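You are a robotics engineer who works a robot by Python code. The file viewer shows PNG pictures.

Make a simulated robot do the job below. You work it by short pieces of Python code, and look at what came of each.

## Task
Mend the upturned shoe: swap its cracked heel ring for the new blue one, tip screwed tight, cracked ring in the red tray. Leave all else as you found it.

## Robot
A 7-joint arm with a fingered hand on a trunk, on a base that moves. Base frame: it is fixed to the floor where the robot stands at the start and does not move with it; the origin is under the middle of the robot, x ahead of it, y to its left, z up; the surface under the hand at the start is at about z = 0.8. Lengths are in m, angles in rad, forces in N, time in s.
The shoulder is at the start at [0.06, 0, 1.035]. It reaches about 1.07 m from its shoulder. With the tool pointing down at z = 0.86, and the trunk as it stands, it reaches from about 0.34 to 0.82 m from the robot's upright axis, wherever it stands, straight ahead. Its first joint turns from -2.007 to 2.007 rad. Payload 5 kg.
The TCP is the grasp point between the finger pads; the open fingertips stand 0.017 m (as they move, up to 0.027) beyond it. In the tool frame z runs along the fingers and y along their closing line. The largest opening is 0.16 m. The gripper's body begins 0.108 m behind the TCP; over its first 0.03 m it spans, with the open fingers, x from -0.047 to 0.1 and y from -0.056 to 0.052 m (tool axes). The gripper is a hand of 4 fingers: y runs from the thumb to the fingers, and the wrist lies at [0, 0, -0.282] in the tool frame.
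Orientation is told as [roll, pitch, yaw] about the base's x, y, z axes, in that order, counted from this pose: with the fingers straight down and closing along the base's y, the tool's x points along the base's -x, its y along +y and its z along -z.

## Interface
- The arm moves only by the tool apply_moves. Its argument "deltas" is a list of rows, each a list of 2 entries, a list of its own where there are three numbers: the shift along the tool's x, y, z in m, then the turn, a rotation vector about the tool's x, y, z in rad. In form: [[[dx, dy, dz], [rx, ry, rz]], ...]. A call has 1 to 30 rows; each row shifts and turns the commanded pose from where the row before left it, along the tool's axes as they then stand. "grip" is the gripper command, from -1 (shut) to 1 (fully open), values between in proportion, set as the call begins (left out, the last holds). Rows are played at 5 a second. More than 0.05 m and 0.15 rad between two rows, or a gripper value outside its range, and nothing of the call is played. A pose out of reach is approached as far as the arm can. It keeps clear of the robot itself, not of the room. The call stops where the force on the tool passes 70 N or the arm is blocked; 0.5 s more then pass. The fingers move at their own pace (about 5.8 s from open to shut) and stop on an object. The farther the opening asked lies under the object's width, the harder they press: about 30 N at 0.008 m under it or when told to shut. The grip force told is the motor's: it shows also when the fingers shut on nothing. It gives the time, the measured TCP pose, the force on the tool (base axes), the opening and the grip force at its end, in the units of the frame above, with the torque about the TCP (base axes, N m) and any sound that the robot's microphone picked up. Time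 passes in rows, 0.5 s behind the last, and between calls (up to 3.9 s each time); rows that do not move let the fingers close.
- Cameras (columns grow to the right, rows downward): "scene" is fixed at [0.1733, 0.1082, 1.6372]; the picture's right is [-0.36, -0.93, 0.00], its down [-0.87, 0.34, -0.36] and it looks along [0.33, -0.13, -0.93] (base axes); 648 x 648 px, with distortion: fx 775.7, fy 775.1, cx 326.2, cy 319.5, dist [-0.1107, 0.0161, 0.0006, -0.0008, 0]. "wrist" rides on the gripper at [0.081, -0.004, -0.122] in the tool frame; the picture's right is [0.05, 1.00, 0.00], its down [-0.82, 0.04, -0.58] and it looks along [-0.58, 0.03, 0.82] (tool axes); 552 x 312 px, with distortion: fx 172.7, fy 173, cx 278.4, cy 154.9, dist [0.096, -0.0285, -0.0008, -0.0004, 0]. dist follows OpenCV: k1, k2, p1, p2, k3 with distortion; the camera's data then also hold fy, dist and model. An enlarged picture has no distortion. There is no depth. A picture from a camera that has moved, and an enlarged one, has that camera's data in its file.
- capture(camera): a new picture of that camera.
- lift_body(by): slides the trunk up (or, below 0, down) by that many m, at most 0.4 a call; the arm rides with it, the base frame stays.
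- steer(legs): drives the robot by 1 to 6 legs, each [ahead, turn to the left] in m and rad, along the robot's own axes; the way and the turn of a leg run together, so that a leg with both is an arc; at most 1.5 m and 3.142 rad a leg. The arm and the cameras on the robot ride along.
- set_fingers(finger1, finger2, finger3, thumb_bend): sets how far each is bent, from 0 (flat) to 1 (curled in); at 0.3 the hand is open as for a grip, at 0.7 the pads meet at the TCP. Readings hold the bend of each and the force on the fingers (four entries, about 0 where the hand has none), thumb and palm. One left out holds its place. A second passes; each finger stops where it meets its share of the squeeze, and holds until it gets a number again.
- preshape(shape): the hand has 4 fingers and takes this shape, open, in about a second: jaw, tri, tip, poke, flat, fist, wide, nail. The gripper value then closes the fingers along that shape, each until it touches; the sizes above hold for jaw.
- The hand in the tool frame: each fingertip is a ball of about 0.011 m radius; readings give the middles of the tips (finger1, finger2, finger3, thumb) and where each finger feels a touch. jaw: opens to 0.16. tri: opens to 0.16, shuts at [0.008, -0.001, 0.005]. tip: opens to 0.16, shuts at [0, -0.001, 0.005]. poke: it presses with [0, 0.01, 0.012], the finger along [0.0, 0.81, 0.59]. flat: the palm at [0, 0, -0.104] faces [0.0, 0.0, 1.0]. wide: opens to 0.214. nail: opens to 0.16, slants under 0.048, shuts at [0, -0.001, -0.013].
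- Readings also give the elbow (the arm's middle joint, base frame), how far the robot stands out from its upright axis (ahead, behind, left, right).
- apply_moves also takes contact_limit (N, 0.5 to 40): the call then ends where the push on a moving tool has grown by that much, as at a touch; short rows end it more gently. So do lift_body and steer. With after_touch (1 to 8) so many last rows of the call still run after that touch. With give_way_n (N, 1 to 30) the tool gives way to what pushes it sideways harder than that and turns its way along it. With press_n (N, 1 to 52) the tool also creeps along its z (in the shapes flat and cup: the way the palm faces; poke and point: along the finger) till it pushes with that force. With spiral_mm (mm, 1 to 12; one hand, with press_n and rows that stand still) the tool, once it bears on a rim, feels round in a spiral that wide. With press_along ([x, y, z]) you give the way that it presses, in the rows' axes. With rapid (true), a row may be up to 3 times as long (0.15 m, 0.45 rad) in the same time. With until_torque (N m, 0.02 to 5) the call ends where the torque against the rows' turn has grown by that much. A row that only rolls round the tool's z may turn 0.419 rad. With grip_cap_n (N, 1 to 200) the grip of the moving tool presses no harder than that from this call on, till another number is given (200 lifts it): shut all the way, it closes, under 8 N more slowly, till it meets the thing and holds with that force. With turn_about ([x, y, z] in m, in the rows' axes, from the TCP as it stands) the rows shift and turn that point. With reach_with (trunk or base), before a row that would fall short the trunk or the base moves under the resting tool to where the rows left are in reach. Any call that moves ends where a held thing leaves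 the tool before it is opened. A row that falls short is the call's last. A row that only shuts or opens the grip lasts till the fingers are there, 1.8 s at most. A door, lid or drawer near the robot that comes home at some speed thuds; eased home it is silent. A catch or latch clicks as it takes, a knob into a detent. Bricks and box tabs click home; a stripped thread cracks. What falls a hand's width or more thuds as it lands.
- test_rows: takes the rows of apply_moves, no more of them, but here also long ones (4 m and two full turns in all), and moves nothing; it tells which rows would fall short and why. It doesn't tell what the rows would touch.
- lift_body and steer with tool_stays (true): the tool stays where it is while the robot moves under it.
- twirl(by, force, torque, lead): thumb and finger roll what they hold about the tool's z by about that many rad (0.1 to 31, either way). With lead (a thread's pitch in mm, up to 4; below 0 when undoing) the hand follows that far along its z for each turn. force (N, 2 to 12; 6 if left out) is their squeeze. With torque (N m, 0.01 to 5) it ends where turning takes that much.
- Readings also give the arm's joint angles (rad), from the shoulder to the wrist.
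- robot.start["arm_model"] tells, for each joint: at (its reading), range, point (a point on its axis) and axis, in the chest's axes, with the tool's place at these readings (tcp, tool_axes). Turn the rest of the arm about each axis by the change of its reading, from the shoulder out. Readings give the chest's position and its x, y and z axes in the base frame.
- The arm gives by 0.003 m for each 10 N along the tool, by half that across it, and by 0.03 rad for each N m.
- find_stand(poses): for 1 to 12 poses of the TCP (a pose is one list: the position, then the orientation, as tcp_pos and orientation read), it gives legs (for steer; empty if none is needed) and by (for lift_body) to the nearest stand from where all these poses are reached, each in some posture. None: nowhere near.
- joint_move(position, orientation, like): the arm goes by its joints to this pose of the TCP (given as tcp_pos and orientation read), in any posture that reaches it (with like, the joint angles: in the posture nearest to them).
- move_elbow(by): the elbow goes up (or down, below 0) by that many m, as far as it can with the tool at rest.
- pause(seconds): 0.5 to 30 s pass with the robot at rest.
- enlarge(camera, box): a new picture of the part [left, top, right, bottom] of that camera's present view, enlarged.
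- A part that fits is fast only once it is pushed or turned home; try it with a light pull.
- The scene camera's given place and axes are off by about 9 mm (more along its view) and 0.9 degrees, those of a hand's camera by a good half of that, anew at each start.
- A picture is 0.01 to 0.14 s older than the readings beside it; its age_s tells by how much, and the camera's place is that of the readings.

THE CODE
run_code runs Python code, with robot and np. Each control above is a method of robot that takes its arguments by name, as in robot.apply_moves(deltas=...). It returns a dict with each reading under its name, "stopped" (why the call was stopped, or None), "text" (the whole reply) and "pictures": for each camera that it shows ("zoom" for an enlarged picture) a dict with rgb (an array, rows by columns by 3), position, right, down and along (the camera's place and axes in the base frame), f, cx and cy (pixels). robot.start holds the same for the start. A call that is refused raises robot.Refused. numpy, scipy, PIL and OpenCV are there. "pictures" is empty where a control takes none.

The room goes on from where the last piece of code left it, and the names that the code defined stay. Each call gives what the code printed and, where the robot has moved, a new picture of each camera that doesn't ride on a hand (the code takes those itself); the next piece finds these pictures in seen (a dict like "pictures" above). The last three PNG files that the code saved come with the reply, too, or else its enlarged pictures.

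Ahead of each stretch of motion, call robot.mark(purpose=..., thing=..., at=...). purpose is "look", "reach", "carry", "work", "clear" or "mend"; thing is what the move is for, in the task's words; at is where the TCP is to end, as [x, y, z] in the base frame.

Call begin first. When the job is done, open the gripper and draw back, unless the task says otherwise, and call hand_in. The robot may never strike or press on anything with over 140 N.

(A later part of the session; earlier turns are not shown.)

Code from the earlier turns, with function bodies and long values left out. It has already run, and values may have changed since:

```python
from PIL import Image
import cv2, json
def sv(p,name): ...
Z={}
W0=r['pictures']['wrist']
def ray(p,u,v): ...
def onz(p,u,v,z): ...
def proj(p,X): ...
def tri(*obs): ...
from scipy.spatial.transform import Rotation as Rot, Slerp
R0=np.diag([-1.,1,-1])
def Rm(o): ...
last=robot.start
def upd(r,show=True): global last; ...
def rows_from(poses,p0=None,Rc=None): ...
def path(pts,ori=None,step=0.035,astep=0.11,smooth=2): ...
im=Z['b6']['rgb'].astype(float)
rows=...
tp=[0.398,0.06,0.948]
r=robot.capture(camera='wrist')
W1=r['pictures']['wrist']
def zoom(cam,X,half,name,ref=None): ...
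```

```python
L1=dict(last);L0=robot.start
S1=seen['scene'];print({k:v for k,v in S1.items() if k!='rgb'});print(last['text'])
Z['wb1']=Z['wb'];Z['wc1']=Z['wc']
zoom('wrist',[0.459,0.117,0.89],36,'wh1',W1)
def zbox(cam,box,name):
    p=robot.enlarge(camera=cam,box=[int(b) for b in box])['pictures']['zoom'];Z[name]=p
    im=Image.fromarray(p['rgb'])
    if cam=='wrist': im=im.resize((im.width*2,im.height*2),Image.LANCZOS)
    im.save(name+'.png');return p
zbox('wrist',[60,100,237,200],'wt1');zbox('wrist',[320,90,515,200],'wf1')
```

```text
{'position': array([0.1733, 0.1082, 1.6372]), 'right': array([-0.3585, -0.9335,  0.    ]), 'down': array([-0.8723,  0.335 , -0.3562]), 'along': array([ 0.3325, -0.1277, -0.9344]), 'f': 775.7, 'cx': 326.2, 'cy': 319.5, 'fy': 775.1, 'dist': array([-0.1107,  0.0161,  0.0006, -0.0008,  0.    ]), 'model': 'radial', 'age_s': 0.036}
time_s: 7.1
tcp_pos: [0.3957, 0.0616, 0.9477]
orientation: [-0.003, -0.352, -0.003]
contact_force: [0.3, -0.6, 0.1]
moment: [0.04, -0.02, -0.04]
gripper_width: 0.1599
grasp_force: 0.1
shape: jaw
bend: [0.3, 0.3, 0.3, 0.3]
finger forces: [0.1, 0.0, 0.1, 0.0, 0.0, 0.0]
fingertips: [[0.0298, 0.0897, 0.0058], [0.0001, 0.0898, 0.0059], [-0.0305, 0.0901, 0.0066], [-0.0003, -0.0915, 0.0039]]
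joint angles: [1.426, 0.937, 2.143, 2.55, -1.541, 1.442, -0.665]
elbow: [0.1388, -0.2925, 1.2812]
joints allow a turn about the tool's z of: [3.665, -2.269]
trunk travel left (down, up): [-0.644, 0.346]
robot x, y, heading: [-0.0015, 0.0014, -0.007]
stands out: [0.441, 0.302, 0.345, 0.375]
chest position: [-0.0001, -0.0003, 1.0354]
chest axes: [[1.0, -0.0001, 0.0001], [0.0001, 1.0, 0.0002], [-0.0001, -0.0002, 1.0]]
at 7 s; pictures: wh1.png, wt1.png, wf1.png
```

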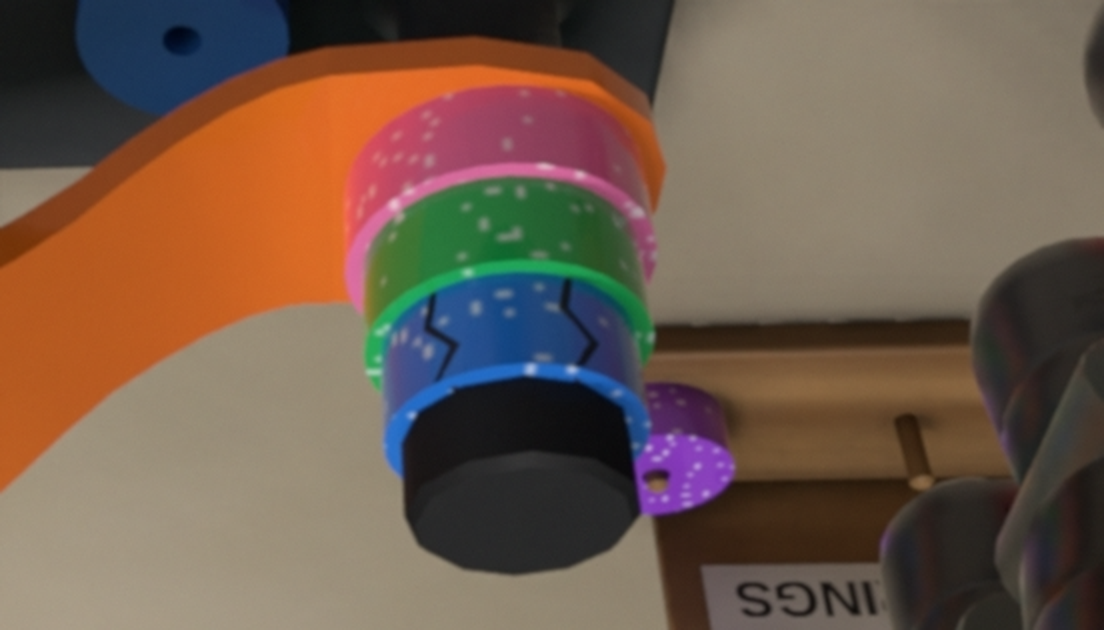

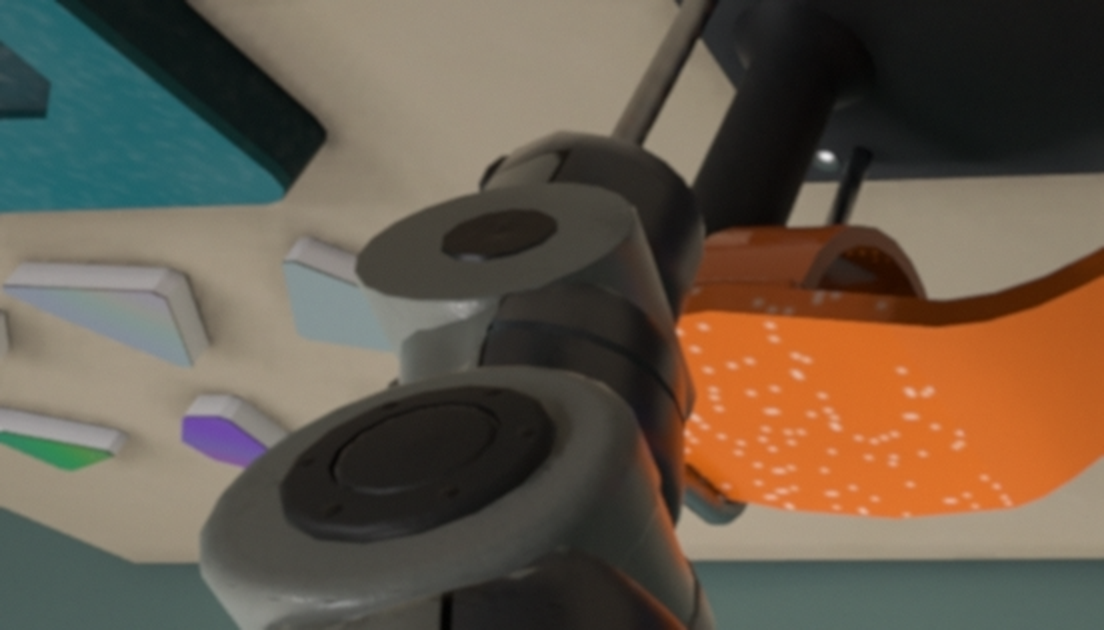

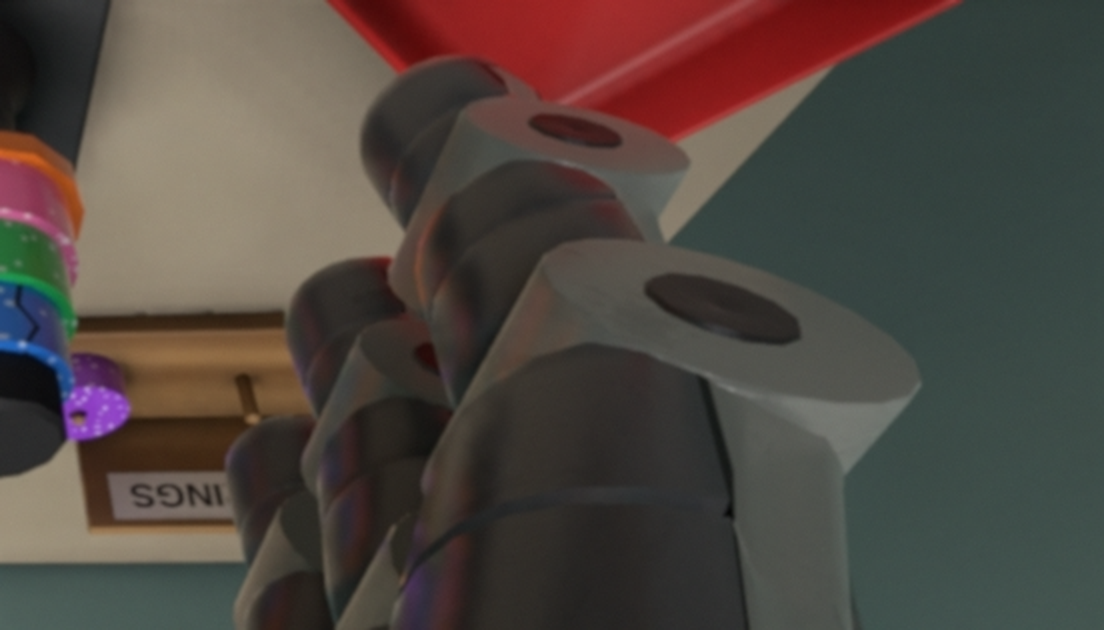

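```python
from scipy.optimize import least_squares
# every picture: (pic, tool pose or None, display scale)
def TP(L): return (np.array(L['tcp_pos']),Rm(L['orientation']))
PIC={}
for n in ('heel','rack','all','blue','hand','a','b','c','h6','b6','r6'): PIC[n]=(Z[n],'s',1)
PIC['S1']=(S1,'s',1)
for n in ('w1','w2','w3'): PIC[n]=(Z[n],'w',1)
PIC['W0']=(W0,'w',2);PIC['W1']=(W1,'w',2)
for n in ('wb1','wc1','wh1','wt1','wf1'): PIC[n]=(Z[n],'w',2)
CAL={'s':np.zeros(6),'w':np.zeros(6)}
def cam(n,cal=None):
    cal=cal or CAL;p,k,s=PIC[n];e=cal[k]
    A=np.array([p['right'],p['down'],p['along']]).T
    U,_,Vt=np.linalg.svd(A);A=U@Vt
    return np.array(p['position'])+A@e[:3],A@Rot.from_rotvec(e[3:]).as_matrix()
_nc={}
def ndir(n,u,v):
    if (n,u,v) not in _nc:
        p,k,s=PIC[n];q=dict(p);q.update(position=np.zeros(3),right=np.array([1.,0,0]),down=np.array([0,1.,0]),along=np.array([0,0,1.]))
        _nc[(n,u,v)]=ray(q,(u+.5)/s-.5,(v+.5)/s-.5)[1]
    return _nc[(n,u,v)]
def cray(n,u,v,cal=None):
    o,A=cam(n,cal);return o,A@ndir(n,u,v)
def cz(n,u,v,z):
    o,d=cray(n,u,v);return o+d*(z-o[2])/d[2]
def cpic(n):
    p,k,s=PIC[n];o,A=cam(n);q=dict(p);q.update(position=o,right=A[:,0],down=A[:,1],along=A[:,2]);return q
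def cproj(n,X): return (proj(cpic(n),X)+.5)*PIC[n][2]-.5
PTS={
 'sA':[('all',173,474),('heel',269,549),('w2',439,63),('wc1',787,138),('wb1',1021,60)],
 'sB':[('all',567,273),('w2',180,83),('wc1',155,171)],
 'sC':[('h6',175,314),('heel',126,266)],
 'sD':[('w2',173,169),('wc1',251,323),('wt1',825,159)],
 'pegM':[('r6',44,440),('rack',282,286),('wh1',921,482)],
 'pegP':[('r6',354,298),('wh1',656,483)],
 'pegY':[('rack',93,373),('w1',333,237)],
 'tip':[('h6',299,212),('wh1',523,517),('w2',513,146)],
 'g1':[('S1',393,175),('w3',408,168)],
 'g2':[('S1',437,196),('w3',387,141)],
 'g3':[('S1',439,121),('w3',362,187)],
 'g4':[('S1',523,143),('hand',416,247),('w3',311,151),('wt1',160,294)],
 'g5':[('hand',503,217),('w3',283,153),('wt1',6,287)],
 'g6':[('hand',341,315),('w3',345,144),('wt1',286,262)],
 'g7':[('S1',577,27),('wt1',72,471)],
 'm1':[('hand',458,503),('w3',329,60)],
 'm2':[('hand',401,444),('w3',341,81),('wt1',49,82)],
}
LEVEL=[['sA','sB','sC','sD'],['pegM','pegP','pegY'],['g1','g2','g3','g4','g5','g6','g7'],['m1','m2']]
# circles: (centre xy name, z name, radius name)
CIR={
 ('H','zb1','rb'):[('wh1',[(386,440),(400,408),(440,381),(520,364),(600,377),(640,407),(651,435)]),('h6',[(194,245),(205,293),(240,331),(300,347),(360,334),(403,295),(420,238),(410,190),(385,160)])],
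 ('H','zg1','rb'):[('wh1',[(513,274),(440,289),(590,286),(395,327),(630,320)]),('h6',[(320,375),(260,360),(385,350)])],
 ('H','zg1','rg'):[('wh1',[(513,261),(430,279),(600,277),(365,352),(655,338)]),('h6',[(320,391),(250,374),(400,360),(438,300),(443,260),(205,325)])],
 ('H','zp1','rp'):[('wh1',[(510,164),(400,197),(620,194),(345,265),(657,255)]),('h6',[(335,433),(250,412),(420,400),(462,330),(200,350)])],
 ('H','zs','rp'):[('wh1',[(500,85),(410,108),(590,108)]),('h6',[(345,461),(430,427),(472,360)])],
 ('H','zpl','rf'):[('wb1',[(840,165),(750,190),(925,195),(700,245),(968,245)]),('b6',[(50,574),(120,550),(158,505)])],
 ('N','zn1','rn'):[('wb1',[(362,360),(613,365),(480,269),(420,443),(380,408)]),('b6',[(290,406),(340,397),(375,370),(393,335),(395,300)])],
 ('N','zpl','rn'):[('wb1',[(487,197),(420,215),(560,217),(380,260),(602,262)]),('b6',[(300,434),(350,423),(385,392),(397,355),(260,427)])],
}
PAR=dict(Hx=.459,Hy=.117,Nx=.465,Ny=.066,zb1=.904,zg1=.888,zp1=.872,zs=.856,zpl=.80,zn1=.816,rb=.019,rg=.0215,rp=.024,rf=.023,rn=.019)
def solve(extra=None,verbose=True):
    global CAL,XP
    names=list(PTS);keys=list(PAR)
    X0=[]
    for k in names:
        if len({tuple(np.round(cam(o[0])[0],2)) for o in PTS[k]})>1:
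            A=np.zeros((3,3));b=np.zeros(3)
            for o_ in PTS[k]:
                o,d=cray(*o_);M=np.eye(3)-np.outer(d,d);A+=M;b+=M@o
            X0.append(np.linalg.solve(A,b))
        else: X0.append(cz(*PTS[k][0],0.80))
    x0=np.r_[CAL['s'],CAL['w'],[PAR[k] for k in keys],np.ravel(X0)]
    def f(x,lab=None):
        cal={'s':x[:6],'w':x[6:12]};P=dict(zip(keys,x[12:]));X=dict(zip(names,x[12+len(keys):].reshape(-1,3)))
        C={n:cam(n,cal) for n in PIC}
        r=list(x[:6]/[.005,.005,.008,.009,.009,.009])+list(x[6:12]/[.003,.003,.004,.005,.005,.005])
        for k in names:
            for n,u,v in PTS[k]:
                o,A=C[n];c=A.T@(X[k]-o);d=ndir(n,u,v);e=(c[:2]/c[2]-d[:2]/d[2])*PIC[n][0]['f']*PIC[n][2]
                sg=np.hypot(1.5,PIC[n][0]['f']*PIC[n][2]*(0.002 if PIC[n][1]=='w' else 0))
                r+=list(e/sg)
                if lab is not None: lab.append((k,n,np.round(e,1).tolist()))
        for g in LEVEL:
            z=np.array([X[k][2] for k in g]);r+=list((z-z.mean())/0.0002)
        for (c,zn,rn),L in CIR.items():
            for n,pp in L:
                o,A=C[n];ee=[]
                for u,v in pp:
                    d=A@ndir(n,u,v);q=o+d*(P[zn]-o[2])/d[2];ee.append(np.hypot(q[0]-P[c+'x'],q[1]-P[c+'y'])-P[rn])
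                r+=list(np.array(ee)/0.0005)
                if lab is not None: lab.append((c,zn,n,np.round(np.array(ee)*1000,1).tolist()))
        r+=[(X['tip'][0]-P['Hx'])/.0004,(X['tip'][1]-P['Hy'])/.0004]
        if extra: r+=list(extra(cal,P,X))
        return np.array(r)
    s=least_squares(f,x0,loss='soft_l1',x_scale=0.01)
    x=s.x;sd=np.sqrt(np.diag(np.linalg.pinv(s.jac.T@s.jac)))
    CAL={'s':x[:6],'w':x[6:12]};PAR.update(zip(keys,x[12:]));XP=dict(zip(names,x[12+len(keys):].reshape(-1,3)))
    print(CAL,sd[:12]);print({k:(round(float(PAR[k]),4),round(float(e),4)) for k,e in zip(keys,sd[12:])});print(XP)
    if verbose:
        lab=[];f(x,lab)
        for l in lab: print(l)
solve()
def overlay(n,curves,name=None,gam=1):
    p,k,s=PIC[n];im=Image.fromarray((255*(p['rgb']/255.)**gam).astype('uint8'));im=np.array(im.resize((im.width*s,im.height*s),Image.LANCZOS))
    for c in curves:
        for X in c:
            u,v=cproj(n,X)
            if abs(u)<5000 and abs(v)<5000: cv2.circle(im,(int(round(u)),int(round(v))),1,(255,255,0),-1)
    Image.fromarray(im).save((name or 'o_'+n)+'.png')
def ball(n,c,r):
    o,_=cam(n);d=c-o;d/=np.linalg.norm(d);a=np.cross(d,[0,0.3,1]);a/=np.linalg.norm(a);b=np.cross(d,a)
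    return [c+r*(a*np.cos(t)+b*np.sin(t)) for t in np.linspace(0,2*np.pi,40)]
def circ(x,y,z,r,n=48): return [np.array([x+r*np.cos(t),y+r*np.sin(t),z]) for t in np.linspace(0,2*np.pi,n)]
p,R=TP(L1)
for n in ('wt1','wf1'): overlay(n,[ball(n,p+R@np.array(t),0.011) for t in L1['fingertips']])
```

```text
{'s': array([ 0.0033, -0.0033, -0.0067,  0.0049,  0.0058,  0.004 ]), 'w': array([ 0.0013, -0.001 , -0.0005, -0.001 , -0.0013, -0.0061])} [0.0039 0.004  0.0042 0.0038 0.004  0.0042 0.0031 0.0025 0.0027 0.004
 0.0035 0.0033]
{'Hx': (0.4583, 0.0029), 'Hy': (0.1079, 0.0032), 'Nx': (0.4642, 0.0029), 'Ny': (0.0561, 0.0033), 'zb1': (0.9131, 0.0026), 'zg1': (0.8974, 0.0026), 'zp1': (0.8815, 0.0026), 'zs': (0.8652, 0.0026), 'zpl': (0.8102, 0.0026), 'zn1': (0.8264, 0.0027), 'rb': (0.0189, 0.0002), 'rg': (0.0215, 0.0002), 'rp': (0.024, 0.0002), 'rf': (0.0218, 0.0004), 'rn': (0.0188, 0.0003)}
{'sA': array([0.4182, 0.1274, 0.8096]), 'sB': array([ 0.4447, -0.0912,  0.8096]), 'sC': array([0.4936, 0.1366, 0.8096]), 'sD': array([ 0.5203, -0.0822,  0.8096]), 'pegM': array([0.5937, 0.245 , 0.8285]), 'pegP': array([0.6012, 0.1803, 0.8285]), 'pegY': array([0.5856, 0.3096, 0.8285]), 'tip': array([0.4585, 0.1077, 0.9258]), 'g1': array([ 0.6226, -0.1634,  0.8116]), 'g2': array([ 0.5742, -0.2028,  0.8116]), 'g3': array([ 0.6757, -0.252 ,  0.8116]), 'g4': array([ 0.6053, -0.3402,  0.8116]), 'g5': array([ 0.6061, -0.3946,  0.8116]), 'g6': array([ 0.5814, -0.2804,  0.8116]), 'g7': array([ 0.7539, -0.5005,  0.8116]), 'm1': array([ 0.4499, -0.2828,  0.8233]), 'm2': array([ 0.4914, -0.2705,  0.8233])}
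('sA', 'all', [-0.3, 0.2])
('sA', 'heel', [0.2, 0.3])
('sA', 'w2', [-1.2, 1.2])
('sA', 'wc1', [1.2, 2.3])
('sA', 'wb1', [-1.2, -2.6])
('sB', 'all', [0.4, 0.3])
('sB', 'w2', [0.5, -0.3])
('sB', 'wc1', [-0.0, 1.2])
('sC', 'h6', [0.0, 0.1])
('sC', 'heel', [-0.0, -0.2])
('sD', 'w2', [-0.2, -0.7])
('sD', 'wc1', [-0.0, 0.8])
('sD', 'wt1', [0.2, -0.2])
('pegM', 'r6', [0.1, 0.6])
('pegM', 'rack', [-0.3, -1.5])
('pegM', 'wh1', [-0.7, -1.8])
('pegP', 'r6', [0.1, -0.0])
('pegP', 'wh1', [0.8, 0.8])
('pegY', 'rack', [0.1, -0.1])
('pegY', 'w1', [0.5, 0.2])
('tip', 'h6', [-0.4, 0.7])
('tip', 'wh1', [-2.0, 0.2])
('tip', 'w2', [0.7, 0.8])
('g1', 'S1', [-0.5, -0.5])
('g1', 'w3', [-0.4, -1.7])
('g2', 'S1', [0.2, 0.2])
('g2', 'w3', [0.2, 0.4])
('g3', 'S1', [0.0, -0.2])
('g3', 'w3', [0.2, -0.3])
('g4', 'S1', [1.0, 0.6])
('g4', 'hand', [1.5, 0.4])
('g4', 'w3', [0.8, 2.1])
('g4', 'wt1', [2.0, 0.3])
('g5', 'hand', [-0.8, 0.0])
('g5', 'w3', [-1.2, -1.1])
('g5', 'wt1', [-0.7, 1.0])
('g6', 'hand', [-0.5, -0.6])
('g6', 'w3', [-1.6, -1.2])
('g6', 'wt1', [0.2, -1.7])
('g7', 'S1', [-1.3, 0.1])
('g7', 'wt1', [-1.0, 0.9])
('m1', 'hand', [0.1, -0.6])
('m1', 'w3', [1.1, -1.7])
('m2', 'hand', [0.7, 0.4])
('m2', 'w3', [1.2, 9.7])
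('m2', 'wt1', [0.2, -0.2])
('H', 'zb1', 'wh1', [-0.3, 0.1, 0.2, 0.0, -0.4, -0.5, 0.3])
('H', 'zb1', 'h6', [0.2, 0.3, 0.4, 0.1, 0.3, 0.2, -0.0, 0.2, 0.1])
('H', 'zg1', 'wh1', [-0.1, 0.2, -0.0, -0.6, -0.1])
('H', 'zg1', 'h6', [-0.2, -0.4, -0.4])
('H', 'zg1', 'wh1', [0.2, 0.4, -0.3, -0.2, 0.2])
('H', 'zg1', 'h6', [0.1, 0.0, 0.1, -0.3, -0.3, -0.1])
('H', 'zp1', 'wh1', [0.2, -0.1, -0.3, 0.1, 0.0])
('H', 'zp1', 'h6', [0.1, 0.0, 0.3, -0.3, 0.0])
('H', 'zs', 'wh1', [0.1, 0.2, -0.9])
('H', 'zs', 'h6', [0.1, 0.1, -0.1])
('H', 'zpl', 'wb1', [0.2, 0.3, -0.7, -0.3, 0.2])
('H', 'zpl', 'b6', [0.0, -0.0, 0.0])
('N', 'zn1', 'wb1', [0.1, 0.3, 0.1, 0.1, -0.1])
('N', 'zn1', 'b6', [-0.4, 0.0, 0.1, 0.1, -0.0])
('N', 'zpl', 'wb1', [0.1, -0.2, 0.0, -0.4, -0.1])
('N', 'zpl', 'b6', [-0.2, 0.3, 0.4, -0.2, -0.1])
at 7 s; pictures: o_wt1.png, o_wf1.png
```

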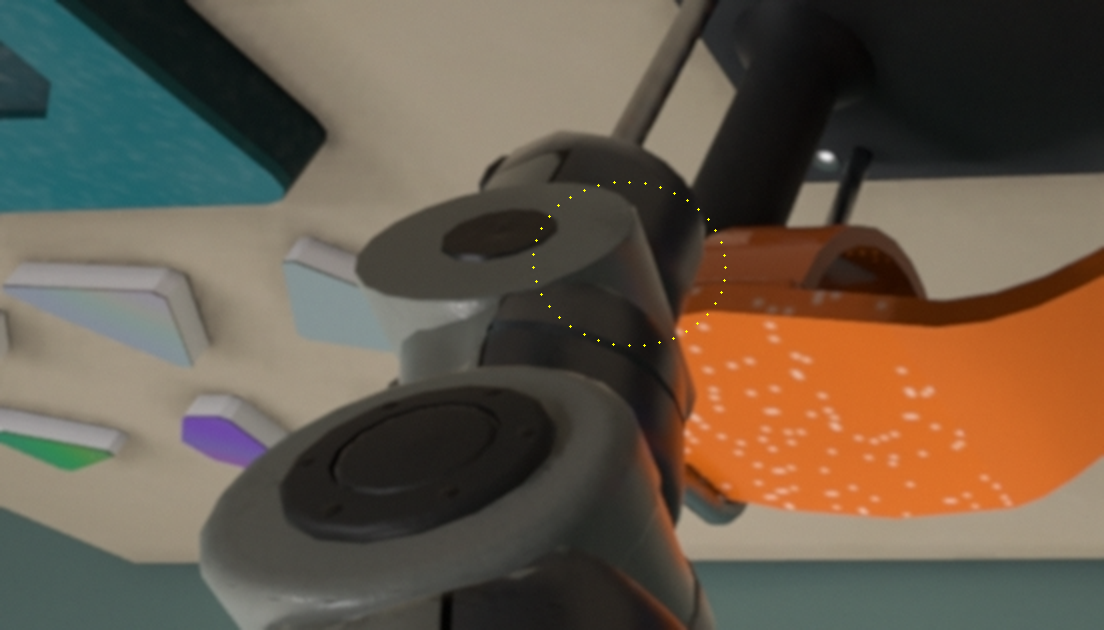

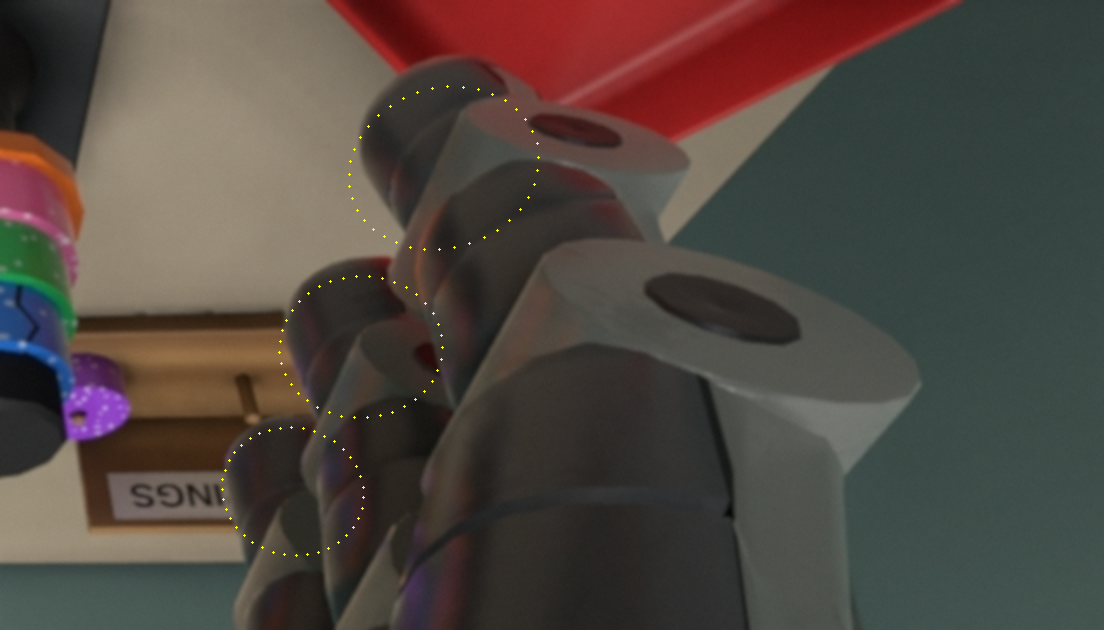

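```python
PTS['m2']=[('hand',401,444),('wt1',49,82)]
for n,b in dict(fa=[352,88,444,140],fb=[322,130,414,182],fc=[108,108,200,160]).items():
    zbox('wrist',b,n);PIC[n]=(Z[n],'w',2)
    overlay(n,[],n,gam=0.6)
```

```text
at 7 s; pictures: fa.png, fb.png, fc.png
```

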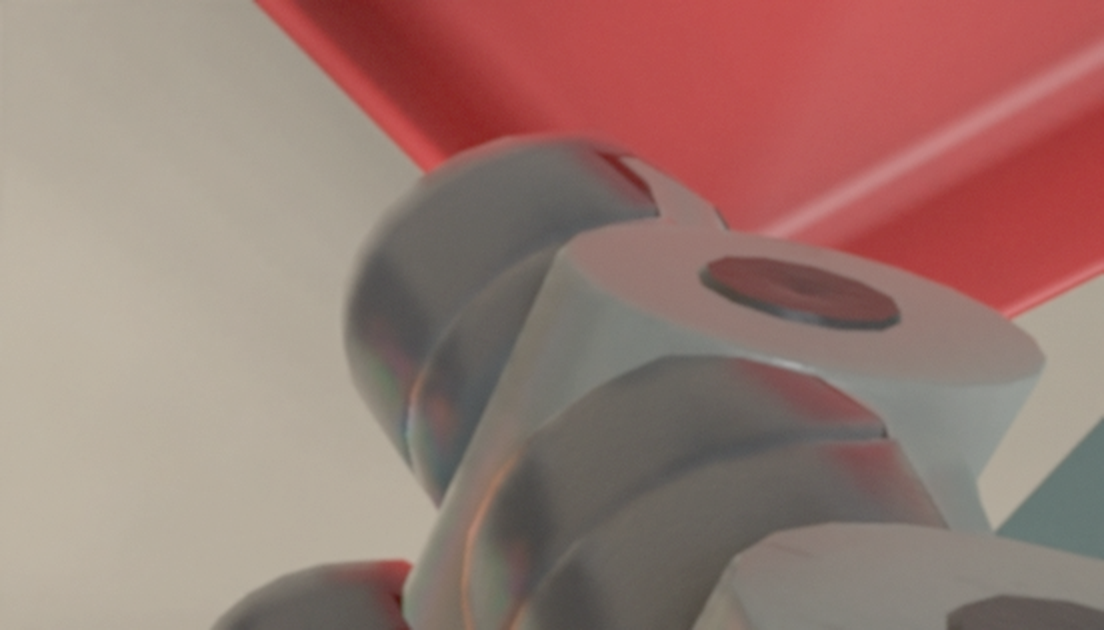

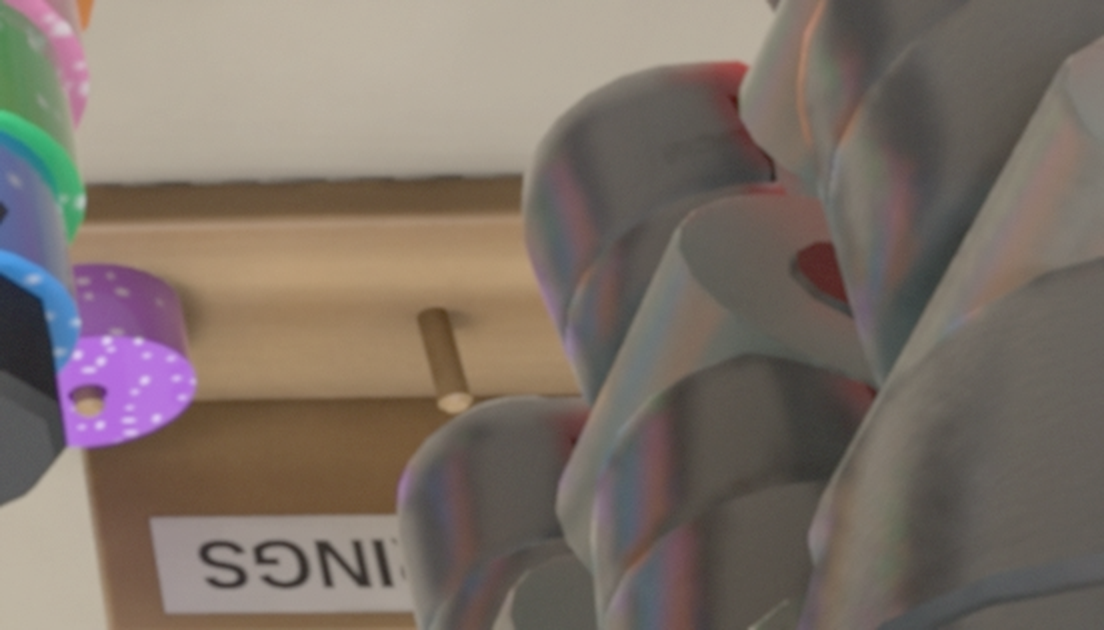

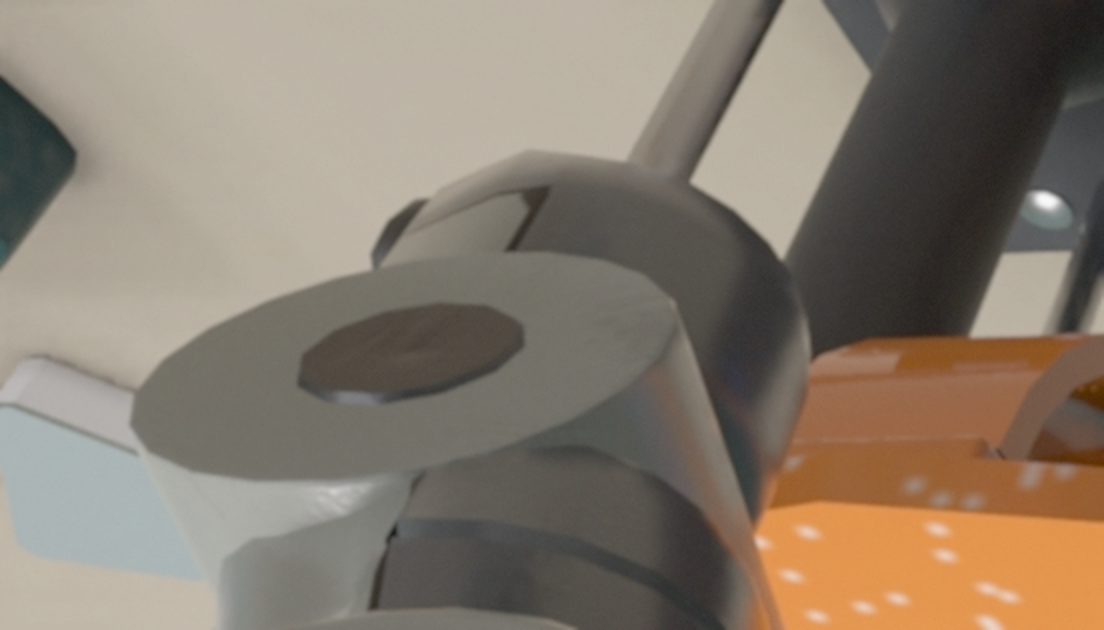

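```python
FT=[('fa',L1,0,.011,[(343,320),(350,365),(352,270),(385,212),(440,165),(510,136),(570,133)]),
    ('fb',L1,1,.011,[(523,210),(530,262),(535,150),(580,98),(650,67),(700,62)]),
    ('fb',L1,2,.011,[(397,505),(402,545),(410,460),(445,422),(500,398),(540,396)]),
    ('fc',L1,3,.013,[(811,350),(800,415),(795,280),(750,222),(690,184),(620,162)])]
def ext(cal,P,X,show=False):
    r=[]
    for n,L,i,rad,pp in FT:
        p,R=TP(L);c=p+R@np.array(L['fingertips'][i]);o,A=cam(n,cal);ee=[]
        for u,v in pp:
            d=A@ndir(n,u,v);ee.append(np.linalg.norm(np.cross(c-o,d))-rad)
        if show: print(n,i,np.round(np.array(ee)*1000,1))
        r+=list(np.array(ee)/0.0015)
    return r
solve(ext,False);ext(CAL,PAR,XP,True)
p,R=TP(L1)
def toolplane(n,u,v,x,L):
    p,R=TP(L);o,d=cray(n,u,v);o=R.T@(o-p);d=R.T@d;return o+d*(x-o[0])/d[0]
print('cam in tool',R.T@(cam('W1')[0]-p))
print('f DIP',toolplane('fa',800,287,.043,L1),toolplane('fa',1043,360,.042,L1),'PIP',toolplane('wf1',725,307,.044,L1),toolplane('wf1',920,380,.043,L1))
print('t DIP',toolplane('fc',410,352,.015,L1),toolplane('fc',133,415,.014,L1),'PIP',toolplane('wt1',415,447,.018,L1),toolplane('wt1',202,545,.016,L1))
def ctri(*obs):
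    A=np.zeros((3,3));b=np.zeros(3);rs=[]
    for o_ in obs:
        o,d=cray(*o_);M=np.eye(3)-np.outer(d,d);A+=M;b+=M@o;rs.append((o,M))
    X=np.linalg.solve(A,b);return X,np.array([np.linalg.norm(M@(X-o)) for o,M in rs])
ax=XP['sB']-XP['sA'];ax/=np.linalg.norm(ax);lat=np.array([-ax[1],ax[0],0]);H=np.array([PAR['Hx'],PAR['Hy'],0])
print('axis',ax,lat)
def shoe(X): return np.array([(X-H)@ax,(X-H)@lat,X[2]])
# near top edge of the sole: match wrist points with the scene polyline
sc=np.array([(122,385),(145,400),(170,405),(208,393),(247,372),(262,363),(285,339),(312,313),(345,289),(385,268),(435,256),(495,236),(535,207)],float)
sc=np.concatenate([np.linspace(a,b,30) for a,b in zip(sc[:-1],sc[1:])])
for w in [(715,280),(640,287),(610,293),(580,307),(545,333),(500,370),(450,402),(400,425),(350,434),(300,435),(240,432),(180,427)]:
    best=min((ctri(('wc1',*w),('all',*s)) for s in sc),key=lambda t:t[1][0]+ (1 if not .85<t[0][2]<.93 else 0))
    print(w,shoe(best[0]),best[1])
print('ring',shoe(np.array([PAR['Nx'],PAR['Ny'],PAR['zn1']])))
print('plate corners',[shoe(cz('all',*q,PAR['zpl'])) for q in [(159,506),(73,338),(598,282)]])
for q in [(742,365),(933,360)]:
    o,d=cray('wb1',*q);n=np.array([-d[1],d[0]]);n/=np.linalg.norm(n);print('post r',(H[:2]-o[:2])@n)
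```

```text
{'s': array([ 0.0014, -0.0074, -0.0033,  0.0044,  0.0036,  0.0041]), 'w': array([ 0.0023,  0.0015,  0.0043, -0.0022,  0.0009, -0.0046])} [0.0031 0.0036 0.0028 0.0043 0.0036 0.0033 0.0008 0.0008 0.0011 0.0042
 0.003  0.0024]
{'Hx': (0.4635, 0.0014), 'Hy': (0.1096, 0.0006), 'Nx': (0.4693, 0.0015), 'Ny': (0.0581, 0.0007), 'zb1': (0.9128, 0.001), 'zg1': (0.8972, 0.001), 'zp1': (0.8813, 0.0011), 'zs': (0.8651, 0.0012), 'zpl': (0.8101, 0.0014), 'zn1': (0.8263, 0.0014), 'rb': (0.0189, 0.0002), 'rg': (0.0215, 0.0002), 'rp': (0.024, 0.0003), 'rf': (0.0217, 0.0005), 'rn': (0.0188, 0.0003)}
{'sA': array([0.4235, 0.1293, 0.8092]), 'sB': array([ 0.4499, -0.089 ,  0.8092]), 'sC': array([0.4988, 0.1386, 0.8092]), 'sD': array([ 0.5254, -0.0799,  0.8092]), 'pegM': array([0.5984, 0.2467, 0.8288]), 'pegP': array([0.606 , 0.1821, 0.8288]), 'pegY': array([0.5904, 0.3113, 0.8288]), 'tip': array([0.4636, 0.1094, 0.9254]), 'g1': array([ 0.6278, -0.161 ,  0.8106]), 'g2': array([ 0.5792, -0.2003,  0.8106]), 'g3': array([ 0.6806, -0.2494,  0.8106]), 'g4': array([ 0.6105, -0.3374,  0.8106]), 'g5': array([ 0.6113, -0.3915,  0.8106]), 'g6': array([ 0.5866, -0.2778,  0.8106]), 'g7': array([ 0.7588, -0.4968,  0.8106]), 'm1': array([ 0.4553, -0.2801,  0.8225]), 'm2': array([ 0.4968, -0.2677,  0.8225])}
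fa 0 [-0.4 -0.6 -0.1  0.1  0.2  0.3 -0. ]
fb 1 [-0.1  0.   0.2  0.1 -0.2 -0.3]
fb 2 [ 0.  -0.3  0.2  0.  -0.2 -0.5]
fc 3 [-0.8 -1.2 -0.1  0.3  0.5  0.7]
cam in tool [ 0.0776 -0.0004 -0.121 ]
f DIP [ 0.043   0.0808 -0.0235] [ 0.042   0.0896 -0.0286] PIP [ 0.044   0.0669 -0.0609] [ 0.043   0.0756 -0.0675]
t DIP [ 0.015  -0.0842 -0.0201] [ 0.014  -0.0951 -0.026 ] PIP [ 0.018  -0.0675 -0.0565] [ 0.016  -0.0772 -0.0655]
axis [ 0.1204 -0.9927 -0.0002] [0.9927 0.1204 0.    ]
(715, 280) [ 0.0024 -0.0251  0.8611] [0. 0.]
(640, 287) [ 0.0255 -0.0261  0.864 ] [0. 0.]
(610, 293) [ 0.0346 -0.0259  0.8659] [0.0001 0.0001]
(580, 307) [ 0.0442 -0.023   0.8686] [0.0001 0.0001]
(545, 333) [ 0.0546 -0.0225  0.8785] [0.0001 0.0001]
(500, 370) [ 0.0664 -0.0242  0.8942] [0.0001 0.0001]
(450, 402) [ 0.0791 -0.0262  0.9072] [0. 0.]
(400, 425) [ 0.0907 -0.0294  0.9171] [0. 0.]
(350, 434) [ 0.1022 -0.0326  0.9221] [0.0002 0.0002]
(300, 435) [ 0.1137 -0.0364  0.9248] [0.0001 0.0001]
(240, 432) [ 0.1286 -0.0391  0.9253] [0.0001 0.0001]
(180, 427) [ 0.1432 -0.0413  0.925 ] [0.0002 0.0002]
ring [ 0.0517 -0.0004  0.8263]
plate corners [array([-0.037 , -0.0487,  0.8101]), array([-0.0381,  0.0484,  0.8101]), array([ 0.2063, -0.0489,  0.8101])]
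post r 0.01339920416214217
post r -0.01447831157893796
at 7 s; pictures: none, as the robot has not moved
```

```python
vs=[cz('h6',*q,0.9254) for q in [(306,127),(352,139),(384,172),(393,217),(377,260),(338,289),(290,297),(244,284),(213,251),(206,208),(222,166),(259,136)]]
c=np.mean(vs,0);an=[np.degrees(np.arctan2(v[1]-c[1],v[0]-c[0]))%30 for v in vs];print(c,np.round(an,1))
va=np.angle(np.mean(np.exp(1j*np.radians(an)*12)))/12
yaw=(va+np.radians(15)+np.radians(15))%np.radians(30)-np.radians(15);print('yaw on flats',yaw)
def G(w): return float(np.clip(w/0.08-1,-1,1))
tp=[0.4635,0.1100,0.962]
robot.mark(purpose='reach',thing='heel tip',at=[0.4635,0.110,0.934])
upd(robot.preshape(shape='tip'))
r=upd(robot.apply_moves(deltas=path([[0.425,0.083,0.966],tp],[0,0,yaw],step=0.01),grip=G(0.05)))
print(r['text'])
def wshot(name,X=None,half=36):
    r=robot.capture(camera='wrist');W=r['pictures']['wrist'];PIC[name+'_f']=(W,'w',2)
    Image.fromarray(W['rgb']).resize((1104,624),Image.LANCZOS).save('wfull.png')
    if X is not None:
        zoom('wrist',X,half,name,cpic(name+'_f'));PIC[name]=(Z[name],'w',2)
    return r
r=wshot('t1',[0.4635,0.11,0.925],50);print(r['text'])
```

```text
[0.4638 0.1093 0.9254] [7.  6.3 5.8 5.4 6.4 6.6 6.2 5.3 5.3 6.2 7.  7.2]
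yaw on flats -0.1531858297425343
{'stopped': None, 'time_s': 8.0, 'tcp_pos': [0.3958, 0.0616, 0.9479], 'orientation': [-0.001, -0.35, -0.001], 'contact_force': [0.1, 0.0, 0.1], 'moment': [0.01, 0.01, 0.0], 'gripper_width': 0.1599, 'grasp_force': 0.0, 'finger forces': [0.0, 0.0, 0.1, 0.0, 0.1, 0.1]}
{'stopped': None, 'time_s': 10.7, 'tcp_pos': [0.4648, 0.1088, 0.9618], 'orientation': [0.002, 0.0, -0.155], 'contact_force': [0.2, 0.4, 1.0], 'moment': [0.02, 0.01, -0.03], 'gripper_width': 0.0477, 'grasp_force': 0.2, 'finger forces': [0.0, 0.0, 0.1, 0.0, 0.0, 0.1]}
time_s: 10.7
tcp_pos: [0.4648, 0.1088, 0.9618]
orientation: [0.002, 0.0, -0.155]
contact_force: [0.2, 0.4, 1.0]
moment: [0.02, 0.01, -0.03]
gripper_width: 0.0477
grasp_force: 0.2
shape: tip
bend: [0.02, 0.59, 0.02, 0.58]
finger forces: [0.0, 0.0, 0.1, 0.0, 0.0, 0.1]
fingertips: [[0.0304, 0.1229, -0.0134], [0.0006, 0.0336, 0.0054], [-0.0297, 0.123, -0.0137], [0.0005, -0.037, 0.0043]]
joint angles: [0.998, 0.82, 1.735, 2.065, -1.312, 1.613, -0.852]
elbow: [0.2441, -0.2144, 1.3018]
joints allow a turn about the tool's z of: [4.363, -2.094]
trunk travel left (down, up): [-0.644, 0.346]
robot x, y, heading: [-0.0015, 0.0014, -0.007]
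stands out: [0.528, 0.302, 0.345, 0.345]
chest position: [0.0001, -0.0003, 1.0354]
chest axes: [[1.0, 0.0, -0.0001], [0.0, 1.0, 0.0001], [0.0001, -0.0001, 1.0]]
taken
at 11 s; pictures: scene, wfull.png, t1.png
```

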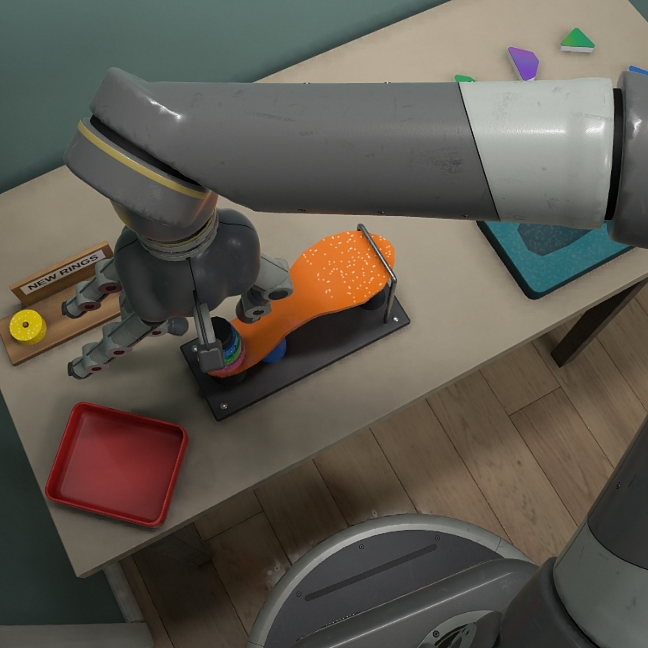

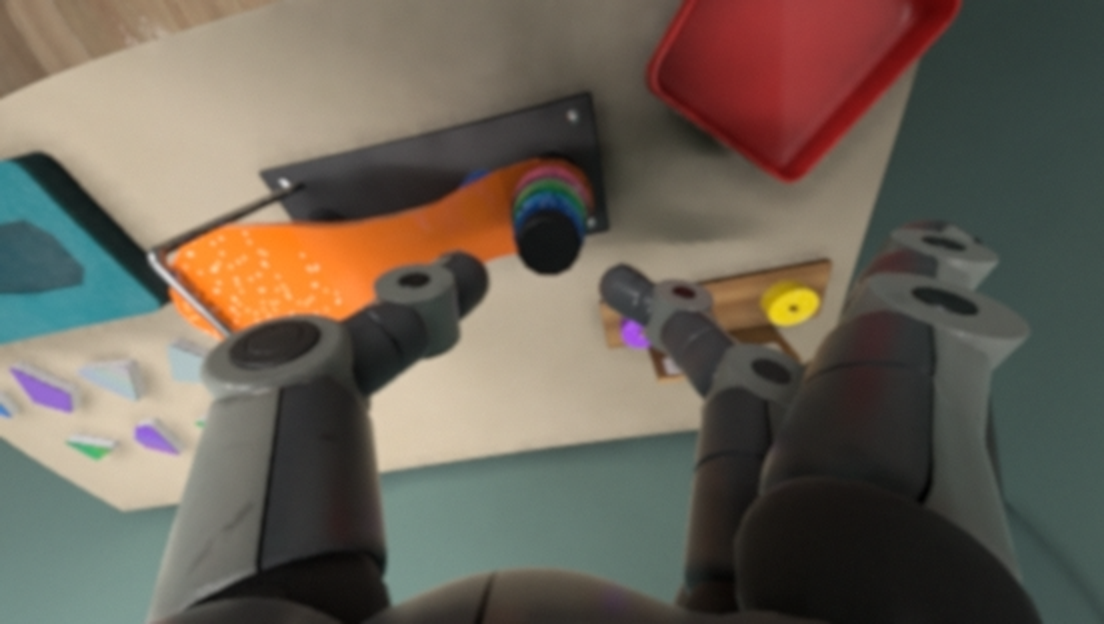

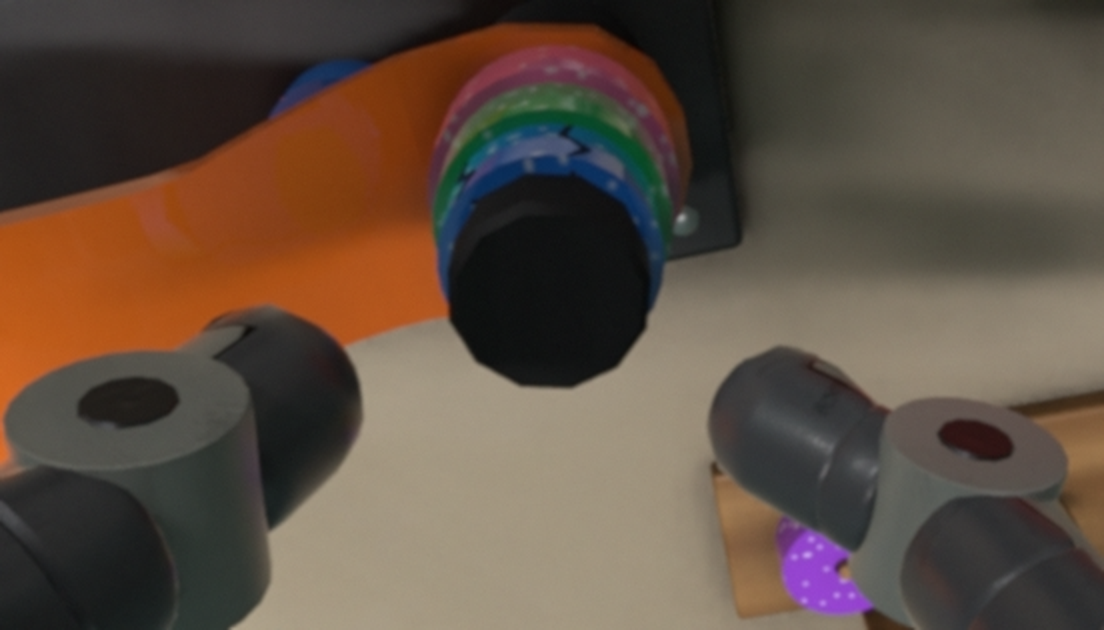

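```python
L2=dict(last)
PTS['tip'].append(('t1',549,293));PTS['sC'].append(('t1',685,220));PTS['sA'].append(('t1_f',572,116));PTS['sB'].append(('t1_f',285,184));PTS['pegY'].append(('t1_f',794,308))
CIR[('H','zb1','rb')].append(('t1',[(552,156),(490,172),(610,171),(438,265),(665,262)]))
PAR.update(zt=.925,rt=.0168)
CIR[('H','zt','rt')]=[('t1',[(522,386),(574,388),(619,365),(646,324),(477,360),(450,316)]),('h6',[(306,121),(355,134),(390,169),(256,131),(217,163),(200,208)]),('wh1',[(531,452),(468,459),(592,458),(454,566),(513,575),(575,567),(622,543)])]
FT+=[('t1',L2,3,.013,[(362,405),(355,440),(350,360),(320,325),(290,310)]),('t1',L2,1,.011,[(709,420),(720,460),(720,385),(750,358),(775,348)])]
solve(ext,False);ext(CAL,PAR,XP,True)
print('f DIP',toolplane('t1',975,440,.013,L2),'PIP',toolplane('t1_f',770,371,.014,L2))
print('t DIP',toolplane('t1',128,402,.015,L2),'PIP',toolplane('t1_f',274,343,.018,L2))
print('idle DIP',toolplane('t1_f',943,243,.043,L2),'PIP',toolplane('t1_f',945,300,.044,L2))
overlay('t1',[circ(PAR['Hx'],PAR['Hy'],PAR['zt'],PAR['rt']),circ(PAR['Hx'],PAR['Hy'],PAR['zb1'],PAR['rb'])],gam=.6)
```

```text
{'s': array([ 0.002 , -0.0049,  0.0004,  0.0056,  0.0033, -0.0052]), 'w': array([ 0.0013,  0.0031,  0.0028,  0.0031,  0.0071, -0.0113])} [0.0027 0.0031 0.0028 0.0039 0.0033 0.0027 0.0006 0.0007 0.0011 0.0036
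 0.0026 0.0021]
{'Hx': (0.4595, 0.0006), 'Hy': (0.1093, 0.0005), 'Nx': (0.4658, 0.0009), 'Ny': (0.0583, 0.0006), 'zb1': (0.9158, 0.0006), 'zg1': (0.9003, 0.0006), 'zp1': (0.8846, 0.0007), 'zs': (0.8686, 0.0008), 'zpl': (0.8139, 0.001), 'zn1': (0.83, 0.0011), 'rb': (0.0186, 0.0002), 'rg': (0.0212, 0.0002), 'rp': (0.0237, 0.0002), 'rf': (0.0215, 0.0004), 'rn': (0.0186, 0.0003), 'zt': (0.9283, 0.0006), 'rt': (0.0163, 0.0002)}
{'sA': array([0.4198, 0.1282, 0.8125]), 'sB': array([ 0.4482, -0.0877,  0.8124]), 'sC': array([0.4944, 0.1382, 0.8125]), 'sD': array([ 0.523 , -0.0781,  0.8124]), 'pegM': array([0.5926, 0.2464, 0.8307]), 'pegP': array([0.6007, 0.1824, 0.8307]), 'pegY': array([0.5838, 0.3102, 0.8307]), 'tip': array([0.4596, 0.1093, 0.9279]), 'g1': array([ 0.6258, -0.1587,  0.813 ]), 'g2': array([ 0.5779, -0.1982,  0.813 ]), 'g3': array([ 0.6791, -0.246 ,  0.813 ]), 'g4': array([ 0.6106, -0.3338,  0.813 ]), 'g5': array([ 0.6119, -0.3878,  0.813 ]), 'g6': array([ 0.5862, -0.2747,  0.813 ]), 'g7': array([ 0.7595, -0.4909,  0.813 ]), 'm1': array([ 0.4552, -0.2776,  0.8259]), 'm2': array([ 0.4966, -0.2648,  0.8259])}
fa 0 [-1.1 -1.3 -0.8 -0.3  0.1  0.4  0.4]
fb 1 [-0.9 -0.7 -0.6 -0.5 -0.4 -0.3]
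fb 2 [-0.9 -1.1 -0.8 -0.8 -0.7 -0.7]
fc 3 [-1.5 -1.4 -1.3 -1.1 -1.  -0.7]
t1 3 [-0.5 -0.9 -0.1  0.4  0.7]
t1 1 [ 0.1 -1.   0.7  0.9  1.1]
f DIP [ 0.013   0.0503 -0.0136] PIP [ 0.014   0.0609 -0.0534]
t DIP [ 0.015  -0.0453 -0.0192] PIP [ 0.018  -0.0648 -0.0563]
idle DIP [ 0.043   0.1059 -0.0304] PIP [ 0.044   0.0771 -0.0626]
at 11 s; pictures: o_t1.png
```

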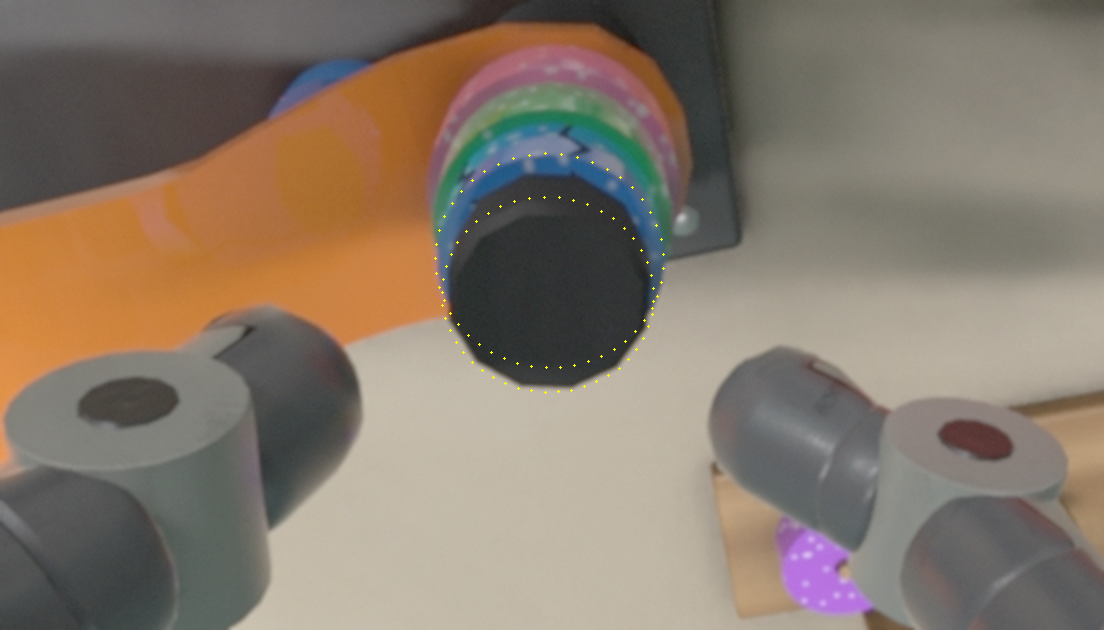

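```python
for n,L in (('W0',L0),('W1',L1),('wh1',L1),('fa',L1),('t1_f',L2),('t1',L2)):
    p,R=TP(L);q=PIC[n][0];print(n,R.T@(q['position']-p),R.T@q['along'],R.T@q['right'],q['age_s'])
AM=robot.start['arm_model']
def fk(L):
    q=np.array(L['joint angles'])-np.array(AM['at']);p=np.array(AM['tcp']);R=np.array(AM['tool_axes']).T
    for i in range(6,-1,-1):
        a=np.array(AM['axis'][i]);a=a/np.linalg.norm(a);Q=Rot.from_rotvec(a*q[i]).as_matrix();c=np.array(AM['point'][i]);p=c+Q@(p-c);R=Q@R
    return p+np.array(L['chest position']),Rot.from_matrix(R@R0.T).as_euler('xyz')
for L in (L0,L1,L2): print(fk(L),L['tcp_pos'],L['orientation'])
zbox('wrist',[230,85,322,137],'t2');PIC['t2']=(Z['t2'],'w',2);overlay('t2',[],'t2',gam=.55)
zbox('wrist',[120,30,320,143],'t3');PIC['t3']=(Z['t3'],'w',2)
zbox('wrist',[290,115,430,194],'t4');PIC['t4']=(Z['t4'],'w',2)
```

```text
W0 [ 0.0818 -0.0023 -0.1233] [-0.5775  0.0308  0.8158] [ 0.0526  0.9986 -0.0003] 0.037
W1 [ 0.0811 -0.0029 -0.1236] [-0.5775  0.0311  0.8159] [ 0.0525  0.9986 -0.001 ] 0.043
wh1 [ 0.0811 -0.0029 -0.1236] [-0.5775  0.0311  0.8159] [ 0.0525  0.9986 -0.001 ] 0.043
fa [ 0.0811 -0.0029 -0.1236] [-0.5775  0.0311  0.8159] [ 0.0525  0.9986 -0.001 ] 0.043
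t1_f [ 0.0828 -0.0024 -0.1231] [-0.5773  0.0309  0.816 ] [ 0.0533  0.9986 -0.    ] 0.027
t1 [ 0.0828 -0.0024 -0.1231] [-0.5773  0.0309  0.816 ] [ 0.0533  0.9986 -0.    ] 0.027
(array([ 0.4944, -0.1795,  1.049 ]), array([0.0002, 0.0005, 0.0018])) [0.4951, -0.181, 1.0483] [0.0, 0.001, 0.0]
(array([0.3957, 0.0604, 0.9473]), array([-0.0038, -0.3517, -0.0028])) [0.3957, 0.0616, 0.9477] [-0.003, -0.352, -0.003]
(array([0.464 , 0.1093, 0.9627]), array([ 0.0003,  0.0004, -0.1535])) [0.4648, 0.1088, 0.9618] [0.002, 0.0, -0.155]
at 11 s; pictures: t2.png, t3.png, t4.png
```

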